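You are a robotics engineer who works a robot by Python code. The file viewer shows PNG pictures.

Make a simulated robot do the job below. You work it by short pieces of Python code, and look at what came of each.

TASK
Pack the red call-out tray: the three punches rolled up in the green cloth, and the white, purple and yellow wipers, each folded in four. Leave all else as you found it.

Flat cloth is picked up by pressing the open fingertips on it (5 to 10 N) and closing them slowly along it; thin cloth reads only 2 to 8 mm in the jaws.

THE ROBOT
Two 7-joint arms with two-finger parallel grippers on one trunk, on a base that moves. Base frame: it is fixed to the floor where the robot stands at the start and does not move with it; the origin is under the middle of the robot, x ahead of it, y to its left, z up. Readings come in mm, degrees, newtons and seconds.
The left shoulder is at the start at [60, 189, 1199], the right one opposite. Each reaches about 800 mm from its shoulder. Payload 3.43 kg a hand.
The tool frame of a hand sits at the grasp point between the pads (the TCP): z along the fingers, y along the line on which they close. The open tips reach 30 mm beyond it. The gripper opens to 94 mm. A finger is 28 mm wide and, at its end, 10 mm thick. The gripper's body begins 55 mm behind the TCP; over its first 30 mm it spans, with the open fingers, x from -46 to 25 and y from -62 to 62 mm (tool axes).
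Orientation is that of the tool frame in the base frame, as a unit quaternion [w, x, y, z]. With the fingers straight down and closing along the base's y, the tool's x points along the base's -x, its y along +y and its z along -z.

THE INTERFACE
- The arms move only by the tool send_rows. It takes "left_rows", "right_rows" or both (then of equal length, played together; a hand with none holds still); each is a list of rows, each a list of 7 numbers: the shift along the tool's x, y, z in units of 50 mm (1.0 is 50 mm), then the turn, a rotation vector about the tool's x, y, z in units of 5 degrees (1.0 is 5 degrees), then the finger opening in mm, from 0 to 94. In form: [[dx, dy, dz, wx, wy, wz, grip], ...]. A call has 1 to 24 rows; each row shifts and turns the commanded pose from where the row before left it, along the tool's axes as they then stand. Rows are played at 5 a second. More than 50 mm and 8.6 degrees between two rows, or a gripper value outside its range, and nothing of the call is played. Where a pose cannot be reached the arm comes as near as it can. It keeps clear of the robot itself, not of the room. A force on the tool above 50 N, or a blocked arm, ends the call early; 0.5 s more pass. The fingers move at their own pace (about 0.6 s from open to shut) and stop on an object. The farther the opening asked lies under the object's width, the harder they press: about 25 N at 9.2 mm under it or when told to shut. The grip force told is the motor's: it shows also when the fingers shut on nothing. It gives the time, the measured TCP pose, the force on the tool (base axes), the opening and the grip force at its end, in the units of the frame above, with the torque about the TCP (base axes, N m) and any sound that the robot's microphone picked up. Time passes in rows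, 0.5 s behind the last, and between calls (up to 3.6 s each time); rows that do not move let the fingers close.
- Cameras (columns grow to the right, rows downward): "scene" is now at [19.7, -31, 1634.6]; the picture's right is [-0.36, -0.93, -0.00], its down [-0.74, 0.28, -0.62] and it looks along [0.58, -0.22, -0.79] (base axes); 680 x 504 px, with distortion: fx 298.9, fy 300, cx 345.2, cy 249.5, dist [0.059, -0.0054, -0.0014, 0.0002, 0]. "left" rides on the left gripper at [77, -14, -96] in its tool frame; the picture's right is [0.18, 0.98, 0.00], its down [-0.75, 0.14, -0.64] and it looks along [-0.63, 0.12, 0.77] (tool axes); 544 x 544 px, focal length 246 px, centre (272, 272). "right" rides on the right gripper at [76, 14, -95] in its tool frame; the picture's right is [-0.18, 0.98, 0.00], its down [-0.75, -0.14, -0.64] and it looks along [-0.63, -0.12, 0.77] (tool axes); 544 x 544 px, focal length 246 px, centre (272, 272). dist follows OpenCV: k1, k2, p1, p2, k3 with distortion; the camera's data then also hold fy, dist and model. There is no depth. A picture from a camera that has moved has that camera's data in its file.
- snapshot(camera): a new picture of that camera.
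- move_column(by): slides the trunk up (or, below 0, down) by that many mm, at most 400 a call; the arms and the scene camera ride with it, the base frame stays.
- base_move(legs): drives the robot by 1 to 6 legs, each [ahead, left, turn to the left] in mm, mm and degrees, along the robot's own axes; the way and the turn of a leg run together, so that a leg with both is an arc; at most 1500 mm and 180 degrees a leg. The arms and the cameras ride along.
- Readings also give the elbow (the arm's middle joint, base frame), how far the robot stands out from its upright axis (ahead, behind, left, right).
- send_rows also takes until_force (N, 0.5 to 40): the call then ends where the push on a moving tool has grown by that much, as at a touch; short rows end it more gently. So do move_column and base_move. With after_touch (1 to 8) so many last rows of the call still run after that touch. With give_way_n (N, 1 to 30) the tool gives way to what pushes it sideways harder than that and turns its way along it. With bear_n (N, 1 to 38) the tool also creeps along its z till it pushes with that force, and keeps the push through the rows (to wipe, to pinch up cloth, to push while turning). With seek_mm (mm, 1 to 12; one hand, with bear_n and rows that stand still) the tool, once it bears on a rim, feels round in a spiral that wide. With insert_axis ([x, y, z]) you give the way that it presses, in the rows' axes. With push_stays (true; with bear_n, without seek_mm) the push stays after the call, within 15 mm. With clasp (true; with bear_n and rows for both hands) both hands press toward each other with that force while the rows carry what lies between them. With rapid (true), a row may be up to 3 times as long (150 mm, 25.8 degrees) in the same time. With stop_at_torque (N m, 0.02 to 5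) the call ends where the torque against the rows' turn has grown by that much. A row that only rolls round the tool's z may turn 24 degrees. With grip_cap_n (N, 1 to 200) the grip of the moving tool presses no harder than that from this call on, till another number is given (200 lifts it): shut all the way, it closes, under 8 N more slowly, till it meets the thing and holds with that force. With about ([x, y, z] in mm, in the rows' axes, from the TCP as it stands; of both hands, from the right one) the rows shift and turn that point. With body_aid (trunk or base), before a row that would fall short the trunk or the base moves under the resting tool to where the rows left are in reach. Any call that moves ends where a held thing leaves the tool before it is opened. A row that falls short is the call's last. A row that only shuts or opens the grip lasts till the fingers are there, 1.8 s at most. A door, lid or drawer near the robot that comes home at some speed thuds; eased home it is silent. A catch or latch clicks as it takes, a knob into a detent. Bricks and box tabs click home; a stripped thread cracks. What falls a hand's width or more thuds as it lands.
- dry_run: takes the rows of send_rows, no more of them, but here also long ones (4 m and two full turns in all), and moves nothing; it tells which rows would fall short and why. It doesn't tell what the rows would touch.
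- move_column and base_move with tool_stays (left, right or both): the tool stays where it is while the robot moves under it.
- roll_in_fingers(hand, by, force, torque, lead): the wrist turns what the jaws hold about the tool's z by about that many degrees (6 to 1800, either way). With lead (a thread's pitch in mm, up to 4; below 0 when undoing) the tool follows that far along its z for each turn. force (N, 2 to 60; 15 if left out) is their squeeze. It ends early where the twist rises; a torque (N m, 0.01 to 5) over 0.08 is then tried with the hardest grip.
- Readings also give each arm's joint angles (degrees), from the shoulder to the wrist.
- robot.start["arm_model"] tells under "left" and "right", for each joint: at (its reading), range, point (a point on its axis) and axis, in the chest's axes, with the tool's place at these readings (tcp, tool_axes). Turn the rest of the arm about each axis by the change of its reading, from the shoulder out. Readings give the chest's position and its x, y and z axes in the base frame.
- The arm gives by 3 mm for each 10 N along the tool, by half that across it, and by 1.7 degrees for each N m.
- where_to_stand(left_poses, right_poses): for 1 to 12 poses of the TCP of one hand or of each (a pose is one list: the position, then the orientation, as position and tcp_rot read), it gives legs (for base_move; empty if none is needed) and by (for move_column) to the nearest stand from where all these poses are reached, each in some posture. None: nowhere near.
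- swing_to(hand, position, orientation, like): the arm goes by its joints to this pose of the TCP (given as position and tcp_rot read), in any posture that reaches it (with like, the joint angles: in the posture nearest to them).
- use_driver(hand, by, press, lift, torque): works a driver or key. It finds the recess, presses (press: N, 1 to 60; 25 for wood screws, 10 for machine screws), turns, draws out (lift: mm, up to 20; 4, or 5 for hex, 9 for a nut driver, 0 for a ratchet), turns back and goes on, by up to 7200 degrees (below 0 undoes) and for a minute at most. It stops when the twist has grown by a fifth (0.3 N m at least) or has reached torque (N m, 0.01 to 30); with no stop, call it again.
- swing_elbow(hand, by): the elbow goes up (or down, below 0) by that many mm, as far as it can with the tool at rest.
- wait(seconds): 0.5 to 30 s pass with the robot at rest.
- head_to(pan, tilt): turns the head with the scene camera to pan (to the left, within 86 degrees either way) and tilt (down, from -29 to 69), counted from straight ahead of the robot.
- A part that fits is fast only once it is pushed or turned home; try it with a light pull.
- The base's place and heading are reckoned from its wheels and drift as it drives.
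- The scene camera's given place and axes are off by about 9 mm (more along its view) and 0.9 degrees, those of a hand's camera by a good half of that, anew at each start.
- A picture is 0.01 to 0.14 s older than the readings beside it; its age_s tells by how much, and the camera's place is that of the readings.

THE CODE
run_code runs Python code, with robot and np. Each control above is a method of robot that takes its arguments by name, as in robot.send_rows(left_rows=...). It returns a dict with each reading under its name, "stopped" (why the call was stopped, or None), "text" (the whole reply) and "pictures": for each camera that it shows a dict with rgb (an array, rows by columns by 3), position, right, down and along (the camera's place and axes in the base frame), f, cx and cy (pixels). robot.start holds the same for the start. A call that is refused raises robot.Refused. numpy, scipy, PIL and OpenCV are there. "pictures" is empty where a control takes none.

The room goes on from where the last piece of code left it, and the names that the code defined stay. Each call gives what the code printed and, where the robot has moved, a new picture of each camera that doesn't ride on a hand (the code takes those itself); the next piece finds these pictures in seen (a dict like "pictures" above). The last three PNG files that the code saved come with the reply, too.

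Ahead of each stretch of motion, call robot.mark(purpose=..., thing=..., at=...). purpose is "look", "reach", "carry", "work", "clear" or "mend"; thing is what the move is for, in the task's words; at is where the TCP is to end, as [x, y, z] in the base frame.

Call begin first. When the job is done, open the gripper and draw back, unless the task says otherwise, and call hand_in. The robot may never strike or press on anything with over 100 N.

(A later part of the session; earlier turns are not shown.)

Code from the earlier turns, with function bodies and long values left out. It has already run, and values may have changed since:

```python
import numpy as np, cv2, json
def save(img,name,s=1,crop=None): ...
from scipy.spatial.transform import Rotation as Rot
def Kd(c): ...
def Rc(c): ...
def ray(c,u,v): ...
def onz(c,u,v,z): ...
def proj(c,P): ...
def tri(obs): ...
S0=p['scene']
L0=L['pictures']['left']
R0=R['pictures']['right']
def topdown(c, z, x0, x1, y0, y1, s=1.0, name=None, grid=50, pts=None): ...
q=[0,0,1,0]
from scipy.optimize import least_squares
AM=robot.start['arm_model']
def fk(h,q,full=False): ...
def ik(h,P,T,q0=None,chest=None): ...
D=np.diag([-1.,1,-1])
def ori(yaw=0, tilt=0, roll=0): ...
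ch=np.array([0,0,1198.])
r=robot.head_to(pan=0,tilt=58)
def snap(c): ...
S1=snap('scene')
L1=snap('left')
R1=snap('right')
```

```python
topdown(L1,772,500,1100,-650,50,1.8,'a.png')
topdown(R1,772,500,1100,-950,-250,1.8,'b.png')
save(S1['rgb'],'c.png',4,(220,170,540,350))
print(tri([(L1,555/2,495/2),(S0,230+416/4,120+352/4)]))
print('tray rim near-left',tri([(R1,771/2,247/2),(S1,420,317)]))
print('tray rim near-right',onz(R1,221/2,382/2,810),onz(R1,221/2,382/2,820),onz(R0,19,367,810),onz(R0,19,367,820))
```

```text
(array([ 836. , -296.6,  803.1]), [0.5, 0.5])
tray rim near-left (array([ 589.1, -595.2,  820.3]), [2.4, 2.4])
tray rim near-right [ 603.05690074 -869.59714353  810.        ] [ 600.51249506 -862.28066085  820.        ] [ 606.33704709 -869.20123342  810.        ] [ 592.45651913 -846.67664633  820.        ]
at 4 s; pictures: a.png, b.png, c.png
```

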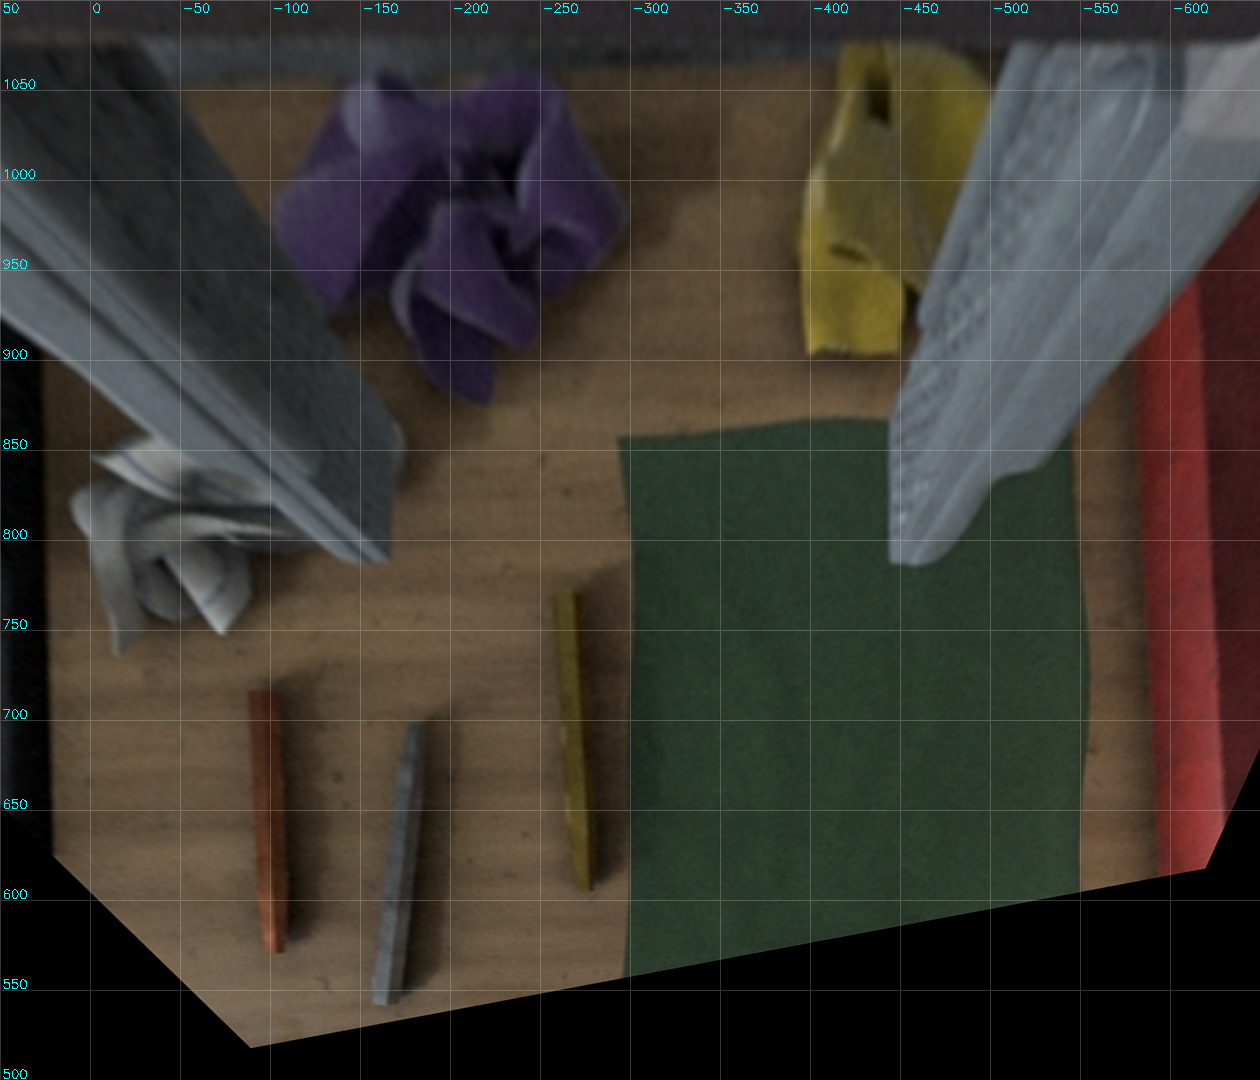

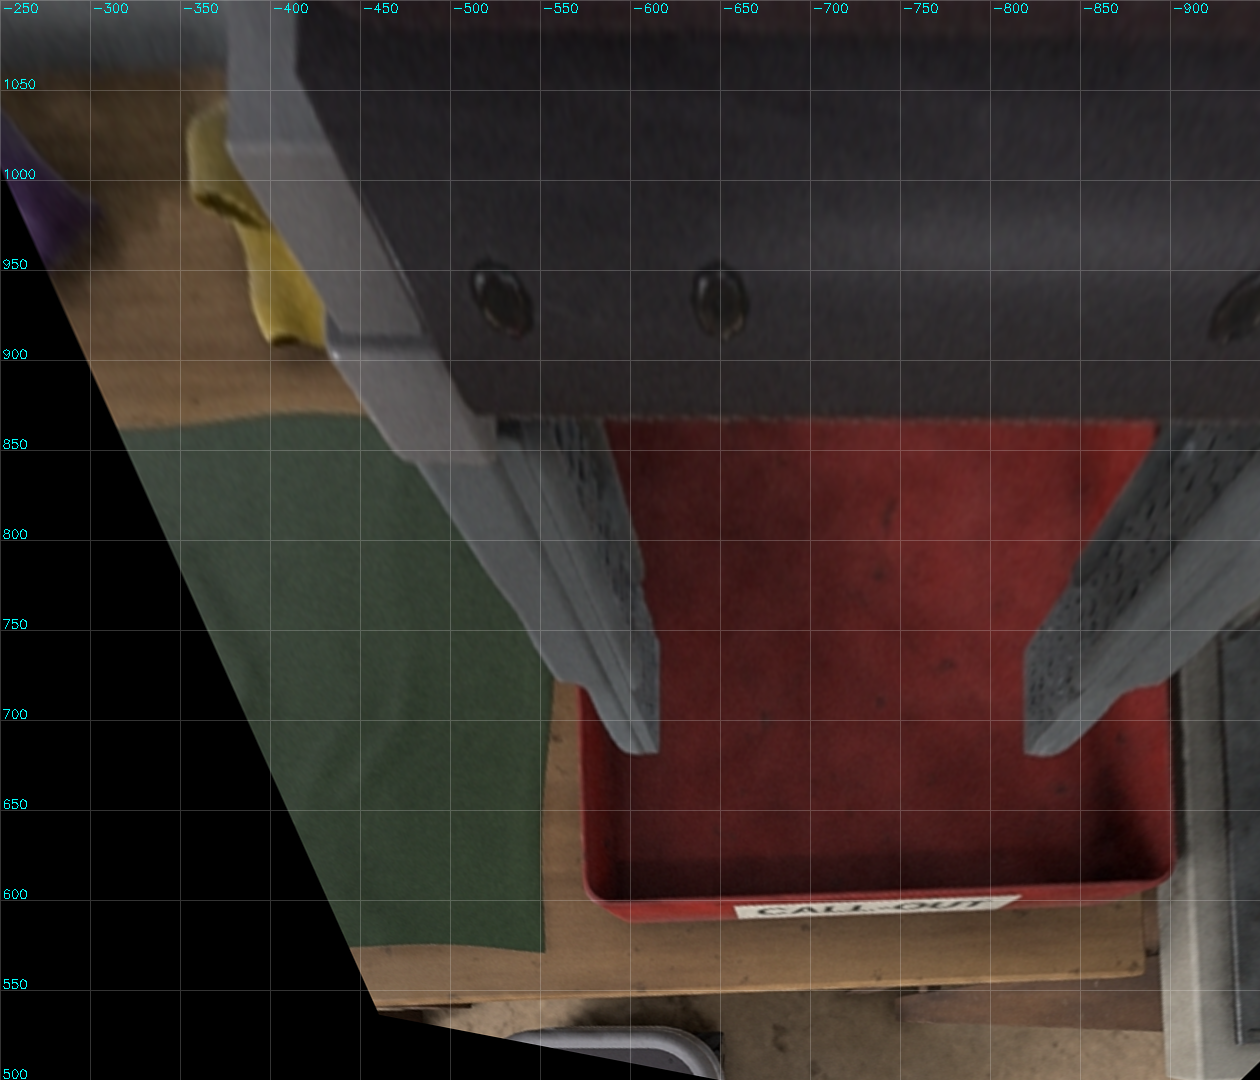

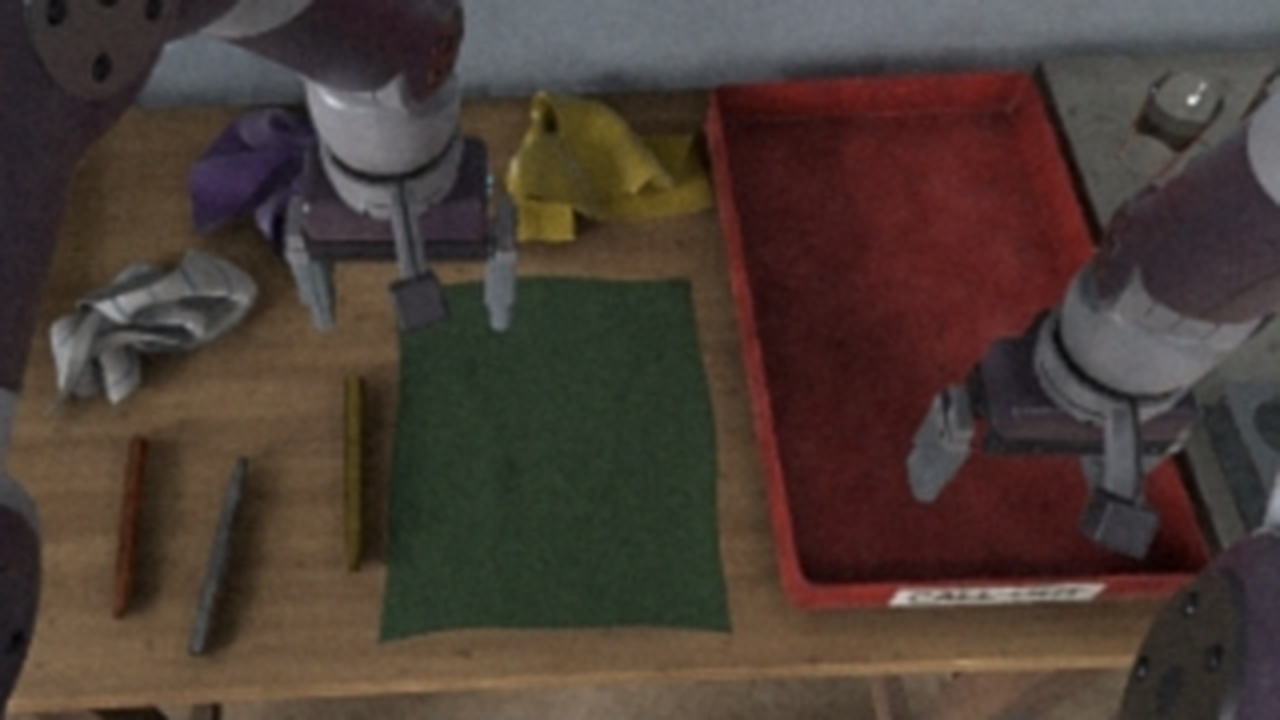

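```python
from scipy.spatial.transform import Slerp
ST={}; GR={'left':94.,'right':94.}
def upd(r):
    for k,v in r.items():
        if k not in('pictures','text'): ST[k]=v
    return r
upd(r)
def pose(h):
    q=ST[h+'_tcp_rot'];return np.array(ST[h+'_position'],float),Rot.from_quat([q[1],q[2],q[3],q[0]]).as_matrix()
def quat(R):
    q=Rot.from_matrix(R).as_quat();return [float(q[3]),float(q[0]),float(q[1]),float(q[2])]
def ang(A,B): return np.degrees(np.linalg.norm(Rot.from_matrix(A.T@B).as_rotvec()))
def plan(ways,v=220,w=40,sm=3,start=None):
    # ways: {hand:[(P,R,grip),...]} equal lengths; v: speed or list of speeds per leg
    hs=list(ways);n=len(ways[hs[0]]);W={}
    for h in hs:
        P,R=start[h] if start and h in start else pose(h);g=GR[h];l=[(P,R,g)]
        for wp in ways[h]:
            P=P if wp[0] is None else np.array(wp[0],float);R=R if len(wp)<2 or wp[1] is None else wp[1];g=g if len(wp)<3 or wp[2] is None else wp[2]
            l.append((P,R,g))
        W[h]=l
    vs=v if hasattr(v,'__len__') else [v]*n
    T=[max([max(np.linalg.norm(W[h][i+1][0]-W[h][i][0])/vs[i],ang(W[h][i][1],W[h][i+1][1])/w,abs(W[h][i+1][2]-W[h][i][2])/140) for h in hs]+[0.02]) for i in range(n)]
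    tt=np.r_[0,np.cumsum(T)];N=int(np.ceil(tt[-1]/0.2-1e-6));tt=tt*N/tt[-1]
    out={}
    k=sm-1
    for h in hs:
        Ps=np.array([x[0] for x in W[h]]);gs=np.array([x[2] for x in W[h]]);sl=Slerp(tt,Rot.from_matrix(np.array([x[1] for x in W[h]])))
        l=[W[h][0]]
        for i in range(1,N+k+1):
            ts=np.clip(i-np.linspace(0,k,9 if k else 1),0,tt[-1])
            l.append((np.array([np.interp(ts,tt,Ps[:,j]).mean() for j in range(3)]),sl(ts).mean().as_matrix(),float(np.interp(ts,tt,gs).mean())))
        out[h]=l
    return out
def torows(l):
    rows=[]
    for a,b in zip(l[:-1],l[1:]):
        rows.append([float(x) for x in np.r_[a[1].T@(b[0]-a[0])/50,np.degrees(Rot.from_matrix(a[1].T@b[1]).as_rotvec())/5,np.clip(b[2],0,94)]])
    return rows
def brief(r,hs=('left','right')):
    for h in hs:
        print(' ',h,r[h+'_position'],'F',r[h+'_ft_force'],'w',r[h+'_gripper_width'],'g',r[h+'_grasp_force'],'q',np.round(r[h+'_joint angles']).astype(int).tolist())
    ex=[l for l in r['text'].split('\n') if not l.startswith(('left_','right_','time','trunk','robot x','stands','chest','head'))]
    print('  t',r['time'],'stopped:',r['stopped'],'chest z',r['chest position'][2],ex)
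def send(rows,quiet=False,**kw):
    n=len(next(iter(rows.values())));parts=int(np.ceil(n/24));m=int(np.ceil(n/parts))
    for i in range(0,n,m):
        r=upd(robot.send_rows(**{h+'_rows':rows[h][i:i+m] for h in rows},**kw))
        for h in rows: GR[h]=rows[h][i:i+m][-1][6]
        if r['stopped']:break
    if not quiet: brief(r,list(rows))
    return r
def dry(ways,**k):
    o=plan(ways,**k);rows={h:torows(o[h]) for h in o};n=len(next(iter(rows.values())))
    if n>24:
        idx=np.unique(np.round(np.linspace(0,n,25)).astype(int));rows={h:torows([o[h][i] for i in idx]) for h in o}
    t=robot.dry_run(**{h+'_rows':rows[h] for h in rows})['text'];print(n,'rows:',t);return t
def go(ways,v=220,w=40,sm=3,start=None,**kw):
    o=plan(ways,v,w,sm,start);r=send({h:torows(o[h]) for h in o},**kw)
    print('  n',len(next(iter(o.values())))-1,'err',{h:((pose(h)[0]-o[h][-1][0]).round(1).tolist(),round(ang(pose(h)[1],o[h][-1][1]),1)) for h in o})
    return r
def mark(p_,t,at): robot.mark(purpose=p_,thing=t,at=[float(x) for x in at])
PU={}
for nme,a,b in [('brass',(672,135),(615,410)),('gray',(921,32),(758,333)),('copper',(984,131),(851,380))]:
    A=onz(L1,a[0]/2,a[1]/2,779);B=onz(L1,b[0]/2,b[1]/2,779);d=B-A
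    PU[nme]=((A+B)/2,np.degrees(np.arctan2(d[1],d[0])),np.linalg.norm(d));print(nme,A.round(),B.round(),PU[nme])
c,yw,_=PU['brass']
way={'left':[([c[0]+4,c[1],865],ori(yw),40)]}
dry(way)
mark('reach','brass punch',[c[0]+4,c[1],803])
r=go(way)
L2=snap('left');save(L2['rgb'],'l.png',2)
topdown(L2,779,520,820,-400,-50,3,'a.png',pts=[c])
```

```text
brass [ 606. -277.  779.] [ 767. -263.  779.] (array([ 686.43709888, -270.04706586,  779.        ]), np.float64(4.642916688679687), np.float64(161.80794940167073))
gray [ 545. -167.  779.] [ 695. -182.  779.] (array([ 619.85672238, -174.43098978,  779.        ]), np.float64(-5.5845527642878485), np.float64(150.89530887872655))
copper [ 572. -107.  779.] [713. -99. 779.] (array([ 642.86415659, -103.33404956,  779.        ]), np.float64(3.224057207448931), np.float64(141.14212481392758))
7 rows: every row is in reach
  left [690.0, -269.3, 866.4] F [0.3, 0.3, -0.2] w 40.3 g 0.1 q [-12, 42, 30, 98, 0, 10, 17]
  t 7.3 stopped: None chest z 1198.1 ["left joints allow a turn about the tool's z of: [190.0, -150.0]"]
  n 7 err {'left': ([-0.4, 0.7, 1.4], np.float64(0.2))}
at 7 s; pictures: scene, l.png, a.png
```

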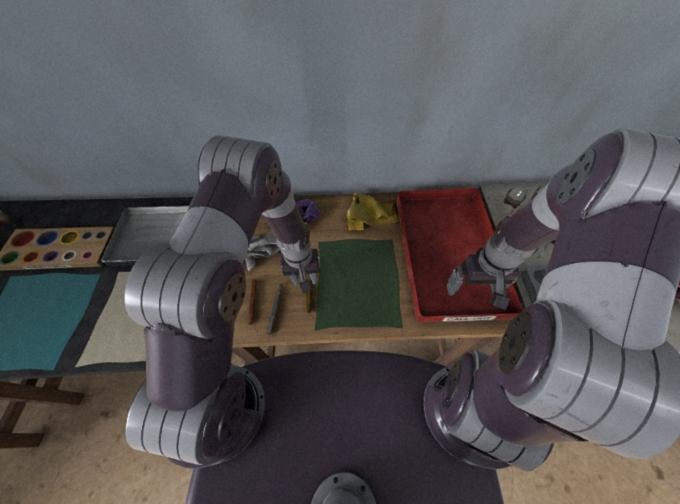

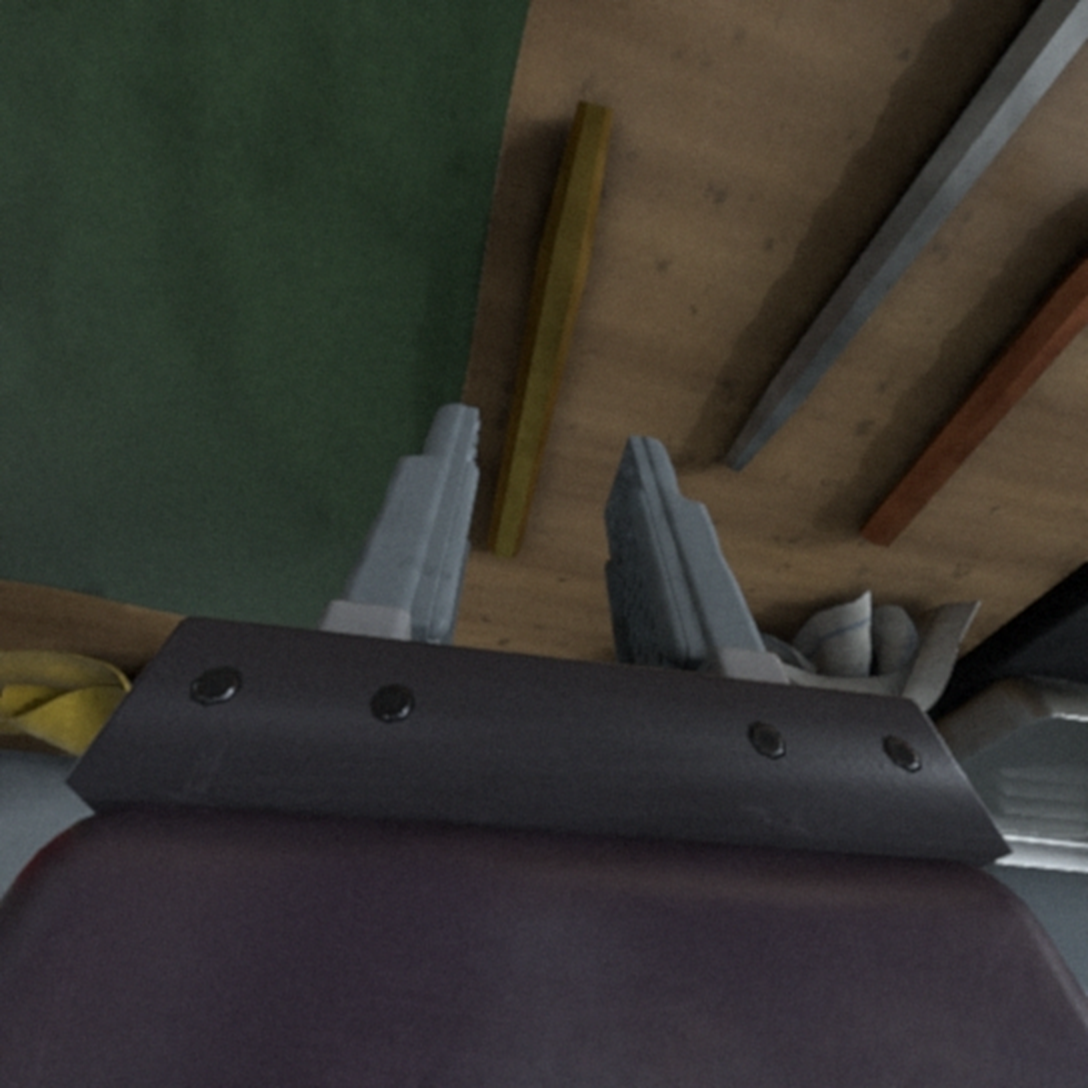

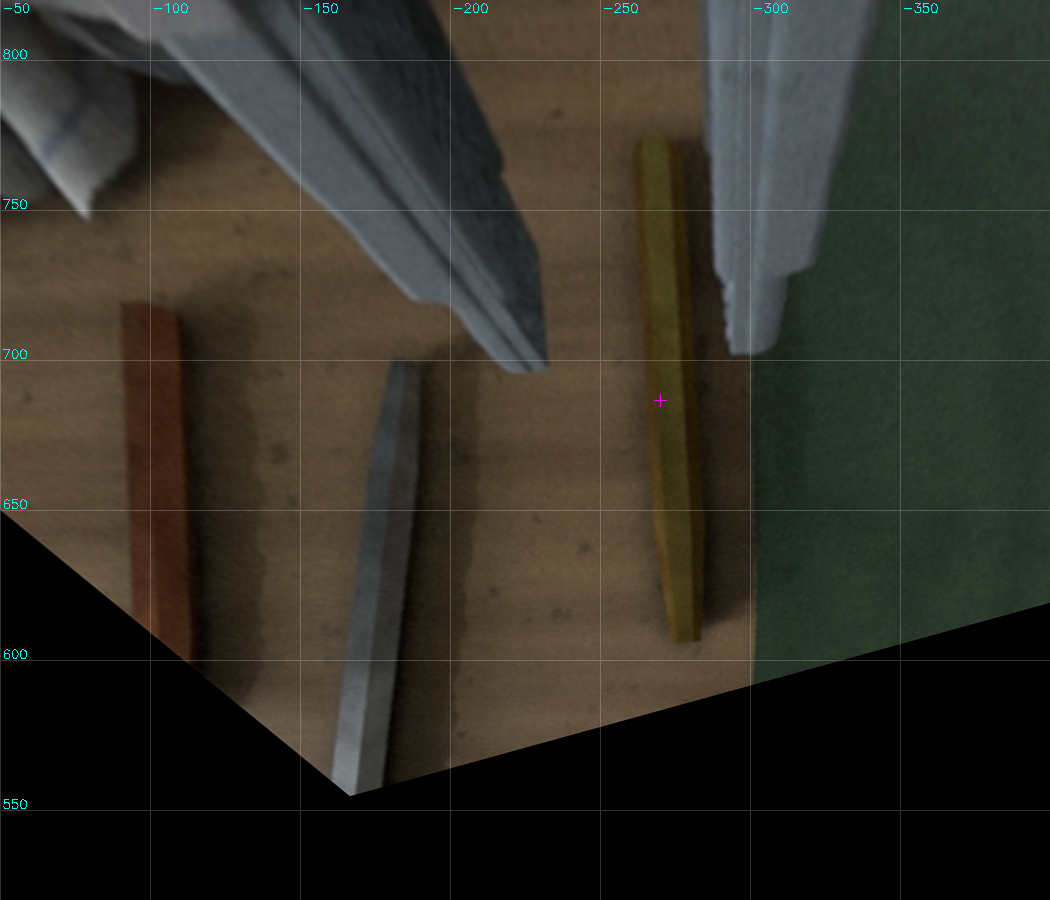

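```python
P,R=pose('left')
for x in (14,10,7):
  print(x,[ (proj(L2,P+R@np.array([x,s*20.15,30]))*2).round() for s in(-1,1)])
print(tri([(L1,615/2,410/2),(L2,503/2,555/2)]),tri([(L1,672/2,135/2),(L2,595/2,105/2)]),tri([(L1,758/2,333/2),(L2,735/2,466/2)]))
mark('reach','brass punch',[693,-273,802])
r=go({'left':[([693,-272.5,815],ori(4),30)]},v=150,sm=2)
r=go({'left':[([693,-272.5,792],ori(4),30)]},v=20,sm=1,until_force=3)
```

```text
14 [array([[484., 420.]]), array([[627., 445.]])]
10 [array([[482., 433.]]), array([[623., 457.]])]
7 [array([[481., 443.]]), array([[620., 466.]])]
(array([ 759.5, -268.9,  796.3]), [1.2, 1.2]) (array([ 606.7, -279.7,  794.1]), [0.2, 0.2]) (array([ 693.1, -188.7,  790.4]), [1.5, 1.5])
  left [692.7, -273.0, 814.3] F [0.0, 0.0, 0.1] w 29.3 g 0.1 q [-12, 51, 31, 91, -2, 7, 18]
  t 8.5 stopped: None chest z 1198.1 ["left joints allow a turn about the tool's z of: [190.0, -150.0]"]
  n 3 err {'left': ([-0.3, -0.5, -0.7], np.float64(0.3))}
  left [692.6, -272.6, 808.3] F [0.3, 0.2, 0.2] w 29.3 g 0.1 q [-12, 52, 31, 90, 1, 6, 15]
  t 9.8 stopped: stopped in row 4 (left hand): the force on the tool changed by as much as was asked; the commanded pose now lies on the row's line, as far along as the tool got chest z 1198.1 ["left joints allow a turn about the tool's z of: [190.0, -160.0]", "stopped in row 4 (left hand): the force on the tool changed by as much as was asked; the commanded pose now lies on the row's line, as far along as the tool got"]
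  n 6 err {'left': ([-0.4, -0.1, 16.3], np.float64(0.3))}
at 10 s; pictures: scene
```

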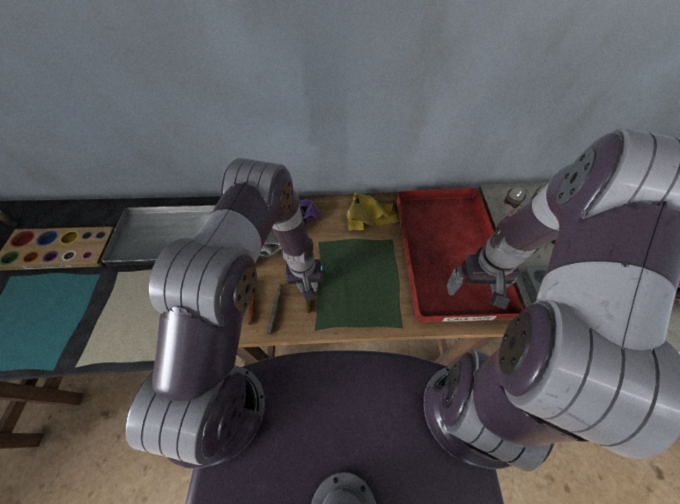

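```python
L3=snap('left');save(L3['rgb'],'l.png',2)
topdown(L3,785,580,820,-360,-150,4,'a.png',pts=[pose('left')[0]])
print(L3['position'],pose('left')[0])
```

```text
[ 617.9 -292.2  902.6] [ 692.6 -272.6  808.3]
at 10 s; pictures: l.png, a.png
```

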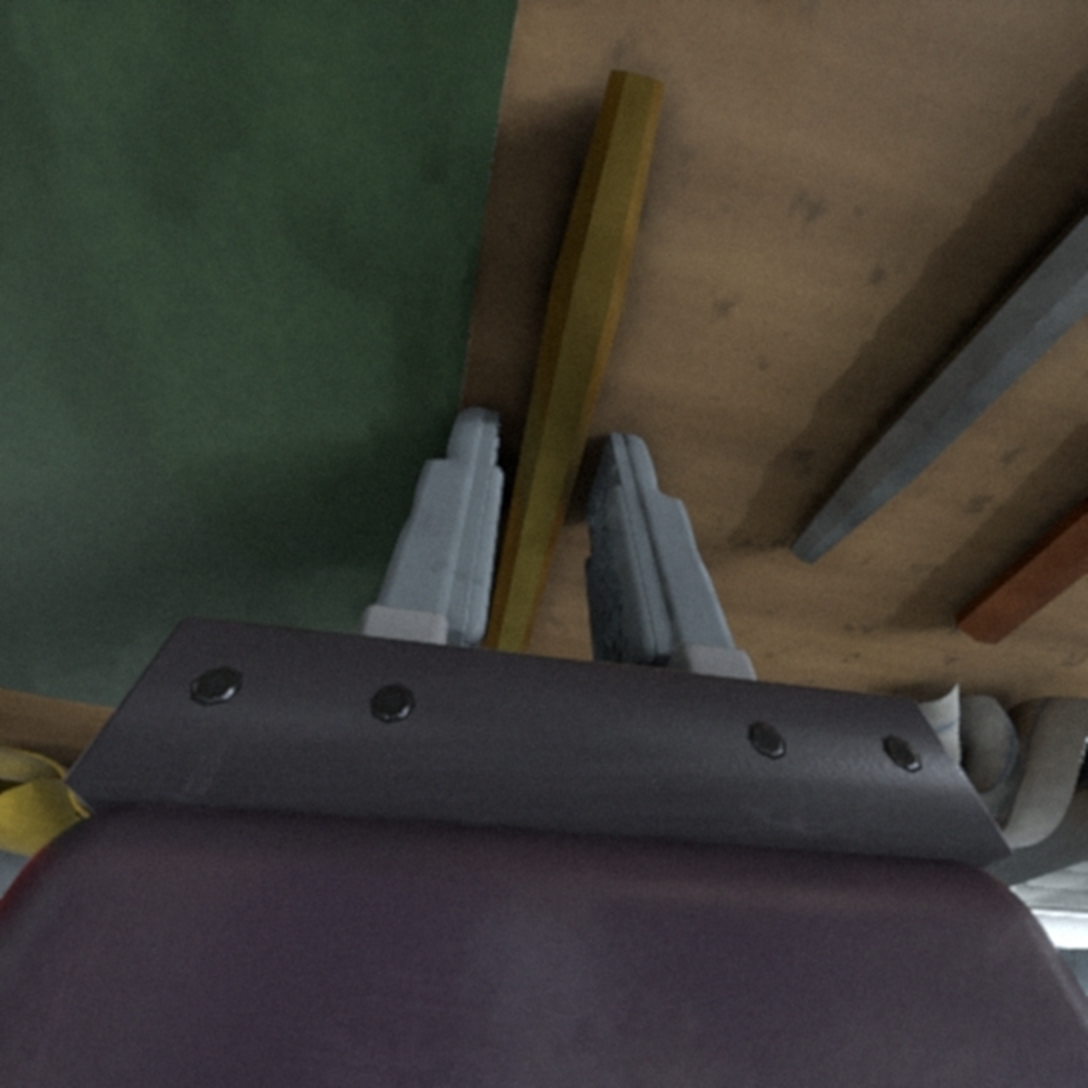

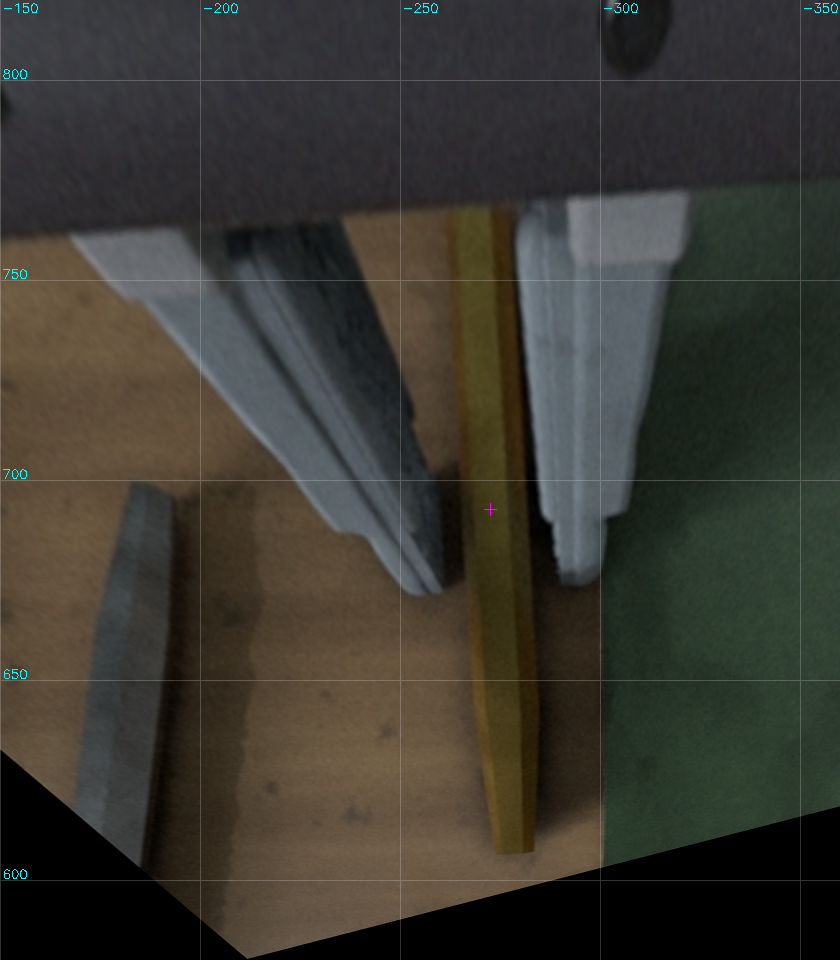

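```python
ZT=778
def grip(hs,g,n=1,**kw):
    if isinstance(hs,str):hs=[hs]
    gs=g if hasattr(g,'__len__') else [g]*n
    return send({h:[[0,0,0,0,0,0,float(x)] for x in gs] for h in hs},**kw)
r=grip('left',0,1)
if 10<ST['left_gripper_width']<20:
    mark('carry','brass punch',[690,-431,811])
    P,R=pose('left')
    r=go({'left':[([P[0],P[1],845],R),([690,-431,845],ori(-88)),([690,-431,818],ori(-88))]},v=[150,220,100])
    L4=snap('left');save(L4['rgb'],'l.png',2)
```

```text
left [693.0, -272.9, 808.5] F [-0.1, 0.5, -0.1] w 15.4 g 25.5 q [-12, 52, 31, 90, 0, 6, 16]
  t 10.4 stopped: None chest z 1198.2 ["left joints allow a turn about the tool's z of: [190.0, -160.0]"]
  left [690.2, -430.6, 818.0] F [-1.8, 0.8, -3.8] w 15.4 g 25.0 q [-34, 57, 25, 80, 0, 18, -54]
  t 14.5 stopped: None chest z 1198.2 ["left joints allow a turn about the tool's z of: [110.0, -220.0]"]
  n 17 err {'left': ([0.2, 0.4, 0.0], np.float64(0.2))}
at 14 s; pictures: scene, l.png
```

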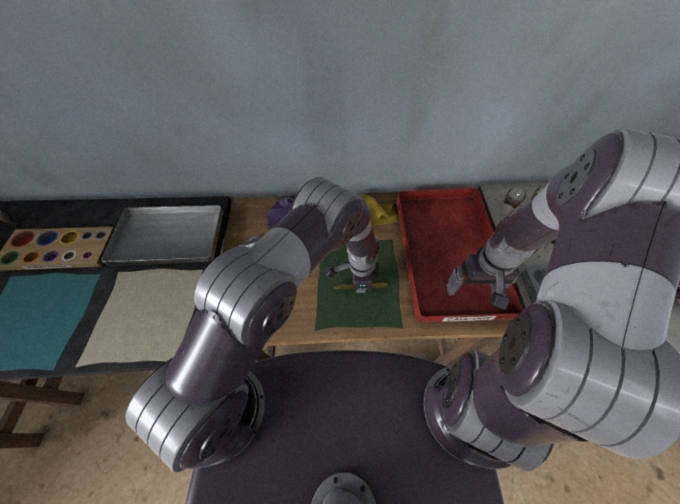

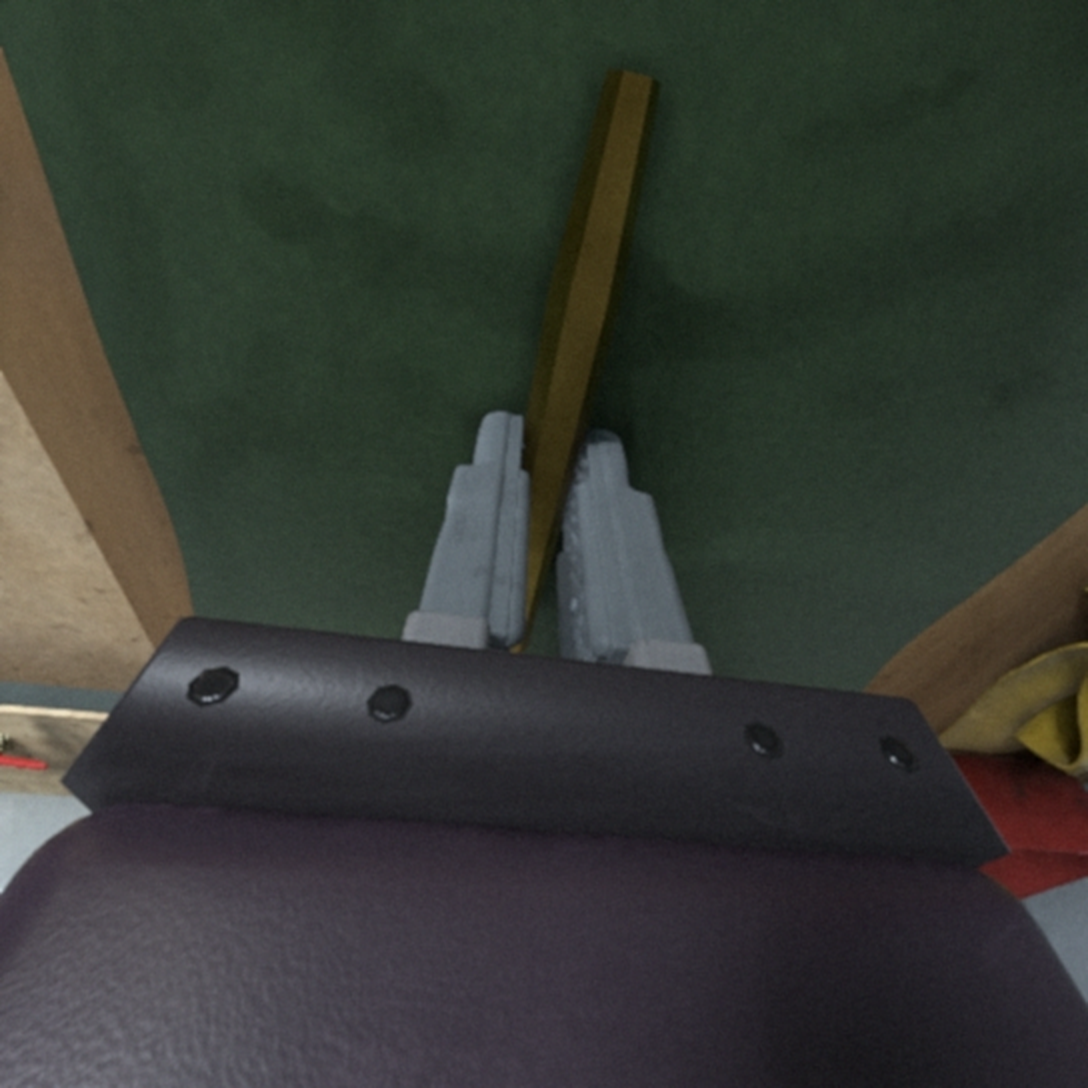

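```python
r=go({'left':[([690,-431,804],ori(-88))]},v=20,sm=1,until_force=2.5)
mark('clear','brass punch',[690,-431,845])
r=grip('left',26,1)
mark('reach','grey punch',[616,-178.5,809.5])
r=go({'left':[([690,-431,848],ori(-88),26),([616,-178.5,850],ori(-6),34),([616,-178.5,830],ori(-6),34)]},v=[150,220,100])
L5=snap('left');save(L5['rgb'],'l.png',2)
topdown(L5,785,520,780,-290,-60,4,'a.png',pts=[pose('left')[0]])
```

```text
left [689.6, -431.0, 808.4] F [0.0, -0.1, -0.3] w 15.4 g 25.1 q [-34, 59, 25, 78, 0, 17, -54]
  t 15.9 stopped: stopped in row 4 (left hand): the force on the tool changed by as much as was asked; the commanded pose now lies on the row's line, as far along as the tool got chest z 1198.1 ["left joints allow a turn about the tool's z of: [110.0, -220.0]", "stopped in row 4 (left hand): the force on the tool changed by as much as was asked; the commanded pose now lies on the row's line, as far along as the tool got"]
  n 4 err {'left': ([-0.4, 0.0, 4.4], np.float64(0.2))}
  left [689.5, -430.9, 808.6] F [-0.1, -0.2, 0.3] w 26.4 g 0.1 q [-34, 59, 25, 78, 0, 17, -54]
  t 16.4 stopped: None chest z 1198.1 ["left joints allow a turn about the tool's z of: [110.0, -220.0]"]
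  left [615.5, -178.4, 829.8] F [1.8, -0.8, 1.4] w 32.3 g 0.1 q [4, 42, 40, 106, 2, -8, -11]
  t 19.8 stopped: None chest z 1201.3 ["left joints allow a turn about the tool's z of: [160.0, -340.0]"]
  n 15 err {'left': ([-0.5, 0.1, -0.2], np.float64(0.3))}
at 20 s; pictures: scene, l.png, a.png
```

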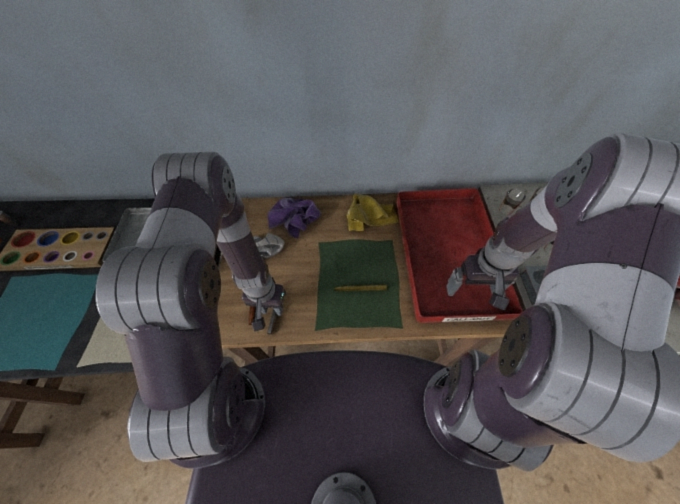

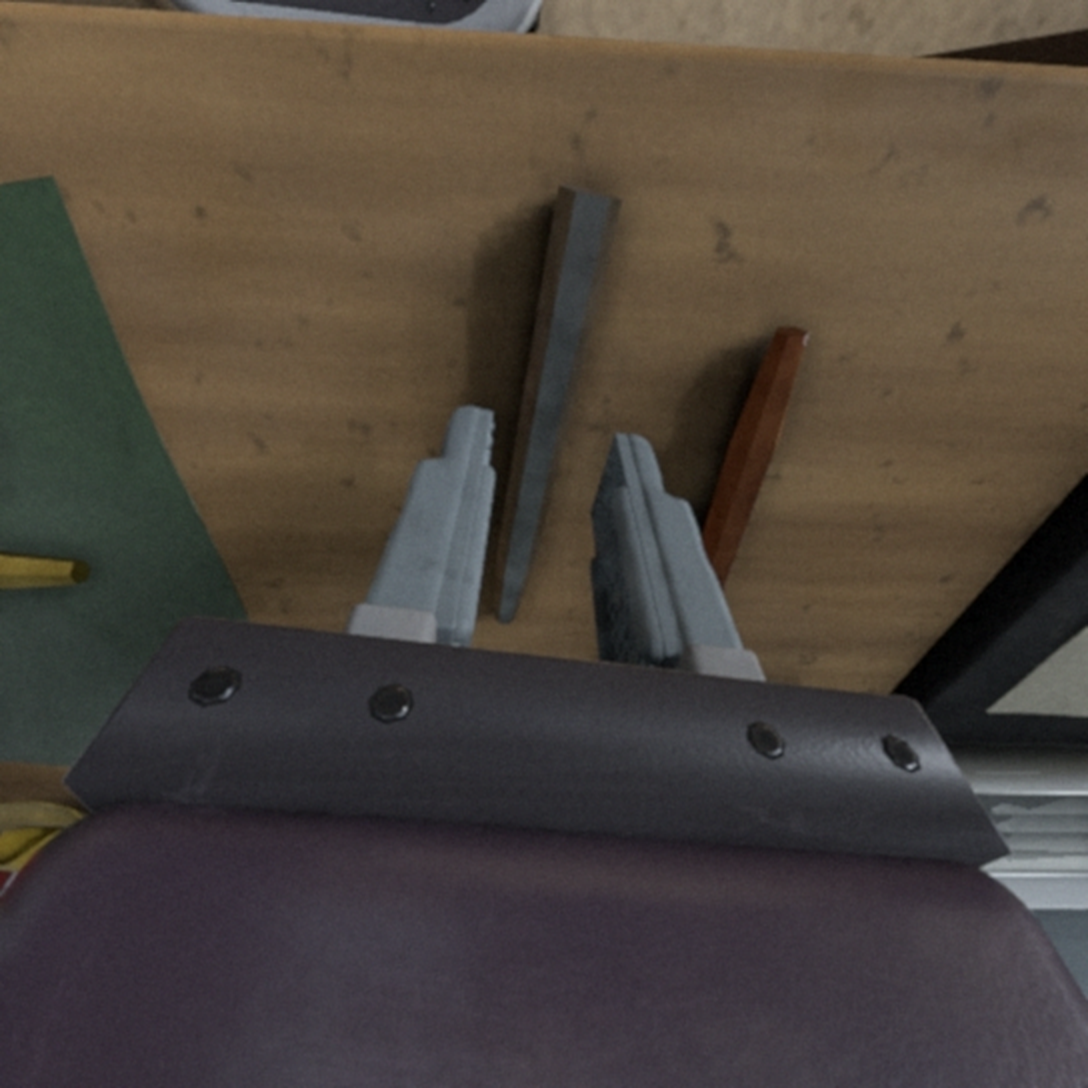

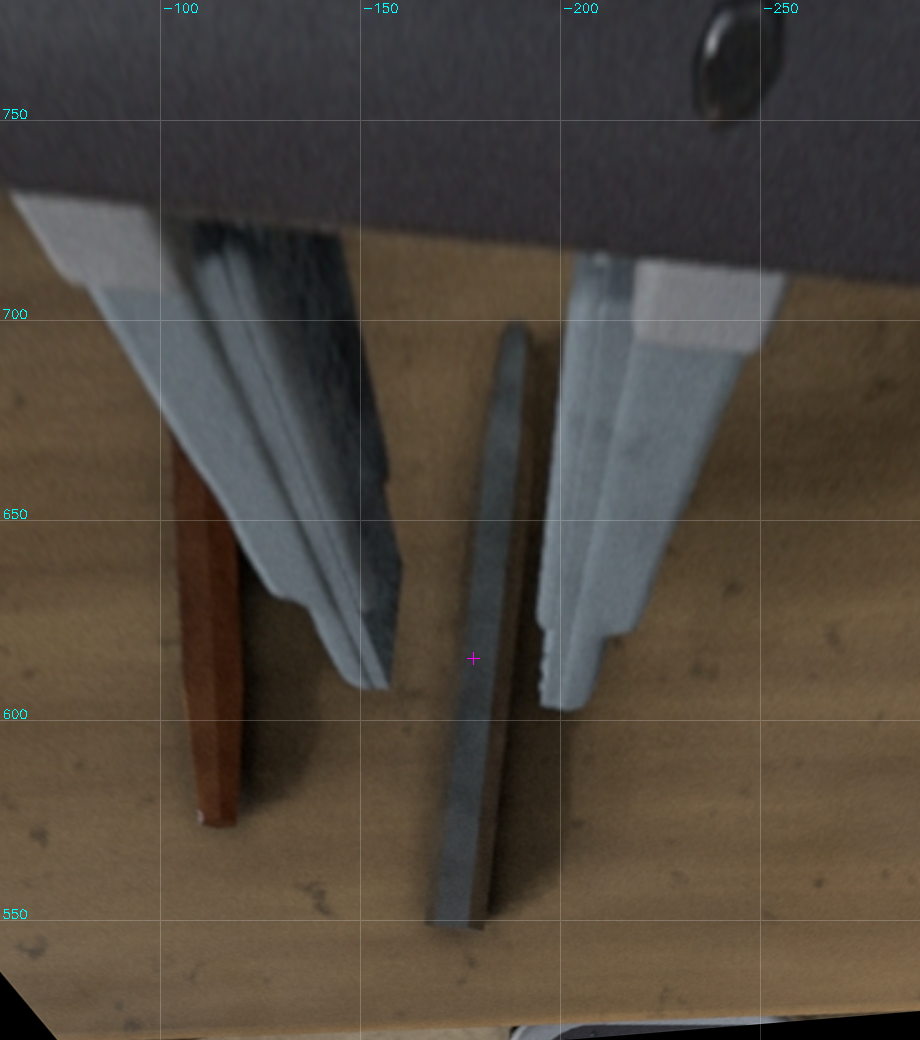

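```python
r=go({'left':[([617,-180,809.5],ori(-5.5),32)]},v=80,sm=2)
r=grip('left',0,1)
assert 10<ST['left_gripper_width']<20
mark('carry','grey punch',[661,-420,810])
P,R=pose('left')
r=go({'left':[([P[0],P[1],848],R),([660,-420,848],ori(-88)),([660,-420,816],ori(-88))]},v=[150,220,100])
L6=snap('left');save(L6['rgb'],'l.png',2)
topdown(L6,786,600,760,-540,-300,4,'a.png',pts=[pose('left')[0]])
```

```text
left [617.2, -179.9, 809.8] F [1.7, -0.7, 1.6] w 32.3 g 0.1 q [4, 46, 40, 102, -2, -8, -8]
  t 20.9 stopped: None chest z 1201.3 ["left joints allow a turn about the tool's z of: [320.0, -180.0]"]
  n 3 err {'left': ([0.2, 0.1, 0.3], np.float64(0.4))}
  left [616.9, -180.1, 810.0] F [1.4, -0.7, 1.6] w 14.3 g 24.8 q [4, 46, 40, 102, -2, -8, -8]
  t 21.4 stopped: None chest z 1201.3 ["left joints allow a turn about the tool's z of: [320.0, -180.0]"]
  left [660.8, -420.7, 816.1] F [0.1, 0.1, -1.5] w 14.3 g 25.2 q [-35, 51, 33, 82, 0, 14, -53]
  t 24.9 stopped: None chest z 1195.7 ["left joints allow a turn about the tool's z of: [120.0, -220.0]"]
  n 16 err {'left': ([0.8, -0.7, 0.1], np.float64(0.2))}
at 25 s; pictures: scene, l.png, a.png
```

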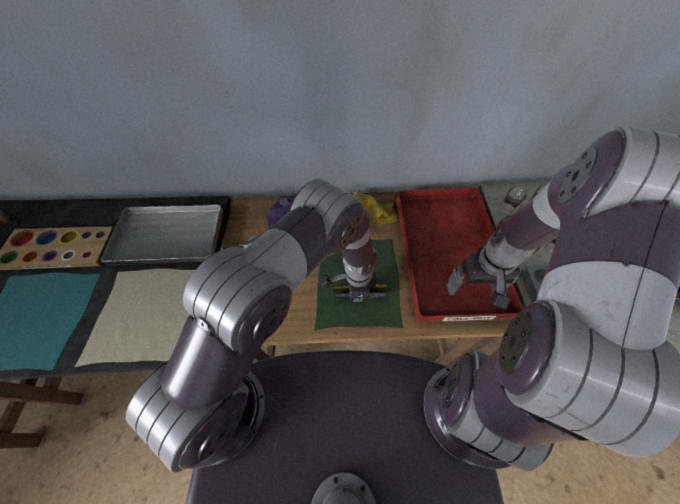

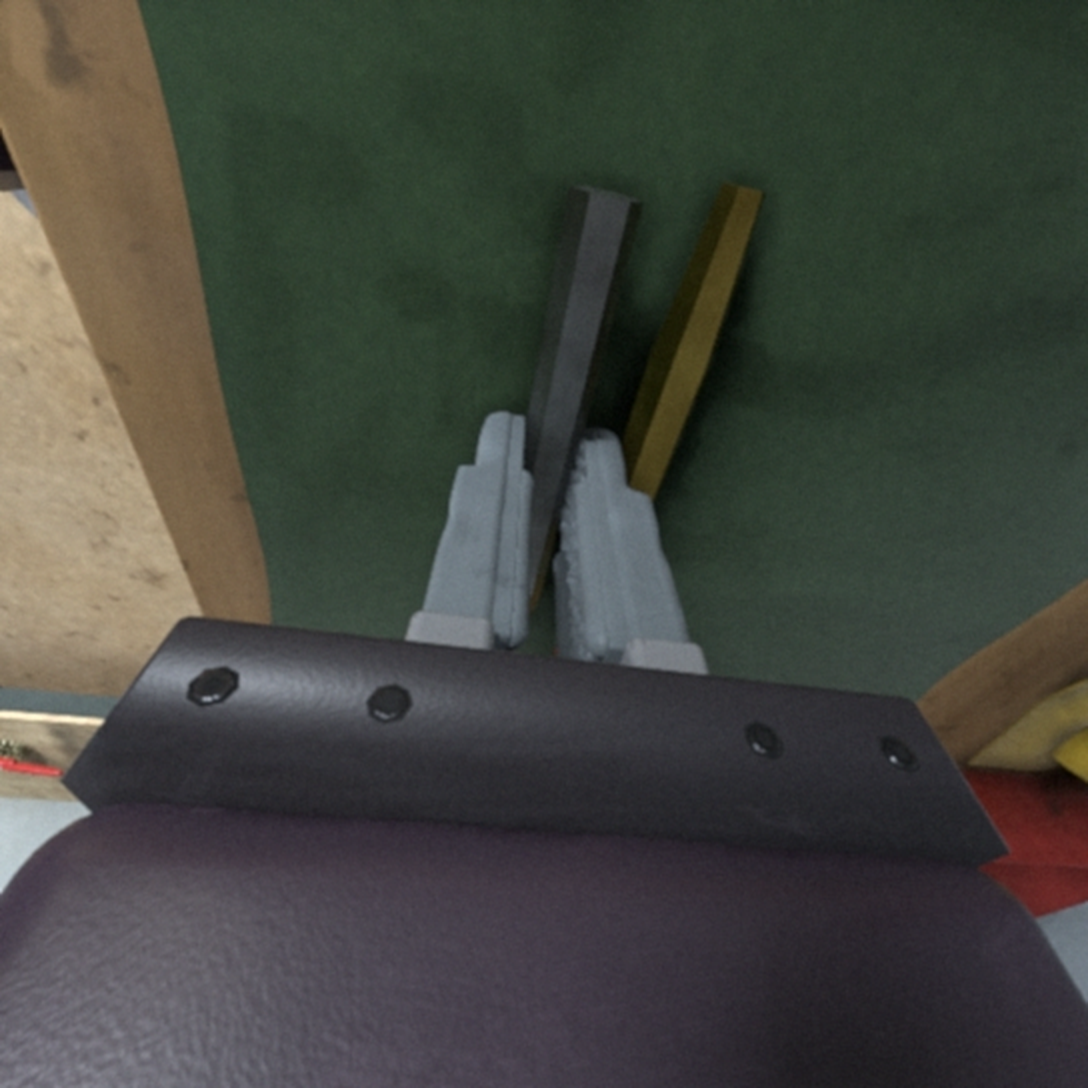

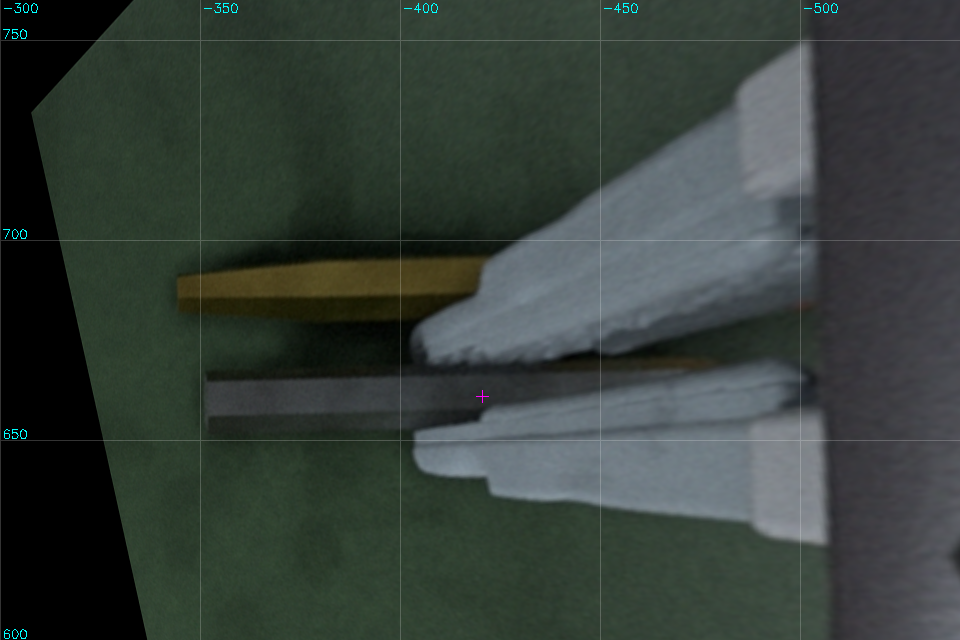

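```python
r=go({'left':[([660.5,-420.5,806],ori(-88))]},v=20,sm=1,until_force=2.0)
mark('clear','grey punch',[660,-420,848])
r=grip('left',19,1)
mark('reach','copper punch',[648,-109.5,811])
P,R=pose('left')
r=go({'left':[([P[0],P[1],850],R,19),([648,-109.5,852],ori(3),34),([648,-109.5,830],ori(3),34)]},v=[120,220,100])
L7=snap('left');save(L7['rgb'],'l.png',2)
topdown(L7,785,540,800,-230,0,4,'a.png',pts=[pose('left')[0]])
```

```text
left [660.5, -420.2, 809.3] F [-0.2, 0.1, -0.5] w 14.3 g 25.1 q [-35, 52, 33, 81, -1, 13, -51]
  t 26.2 stopped: stopped in row 3 (left hand): the force on the tool changed by as much as was asked; the commanded pose now lies on the row's line, as far along as the tool got chest z 1195.7 ["left joints allow a turn about the tool's z of: [120.0, -220.0]", "stopped in row 3 (left hand): the force on the tool changed by as much as was asked; the commanded pose now lies on the row's line, as far along as the tool got"]
  n 3 err {'left': ([0.0, 0.3, 3.3], np.float64(0.4))}
  left [660.1, -420.9, 809.6] F [0.0, 0.0, 0.4] w 19.1 g 0.1 q [-35, 52, 33, 81, -1, 13, -51]
  t 26.7 stopped: None chest z 1195.7 ["left joints allow a turn about the tool's z of: [120.0, -220.0]"]
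  left [648.2, -108.7, 829.1] F [1.9, -1.0, 1.4] w 34.1 g 0.1 q [17, 42, 39, 97, -2, 2, -12]
  t 30.4 stopped: None chest z 1195.6 ["left joints allow a turn about the tool's z of: [320.0, -350.0]"]
  n 17 err {'left': ([0.2, 0.8, -0.9], np.float64(0.2))}
at 30 s; pictures: scene, l.png, a.png
```

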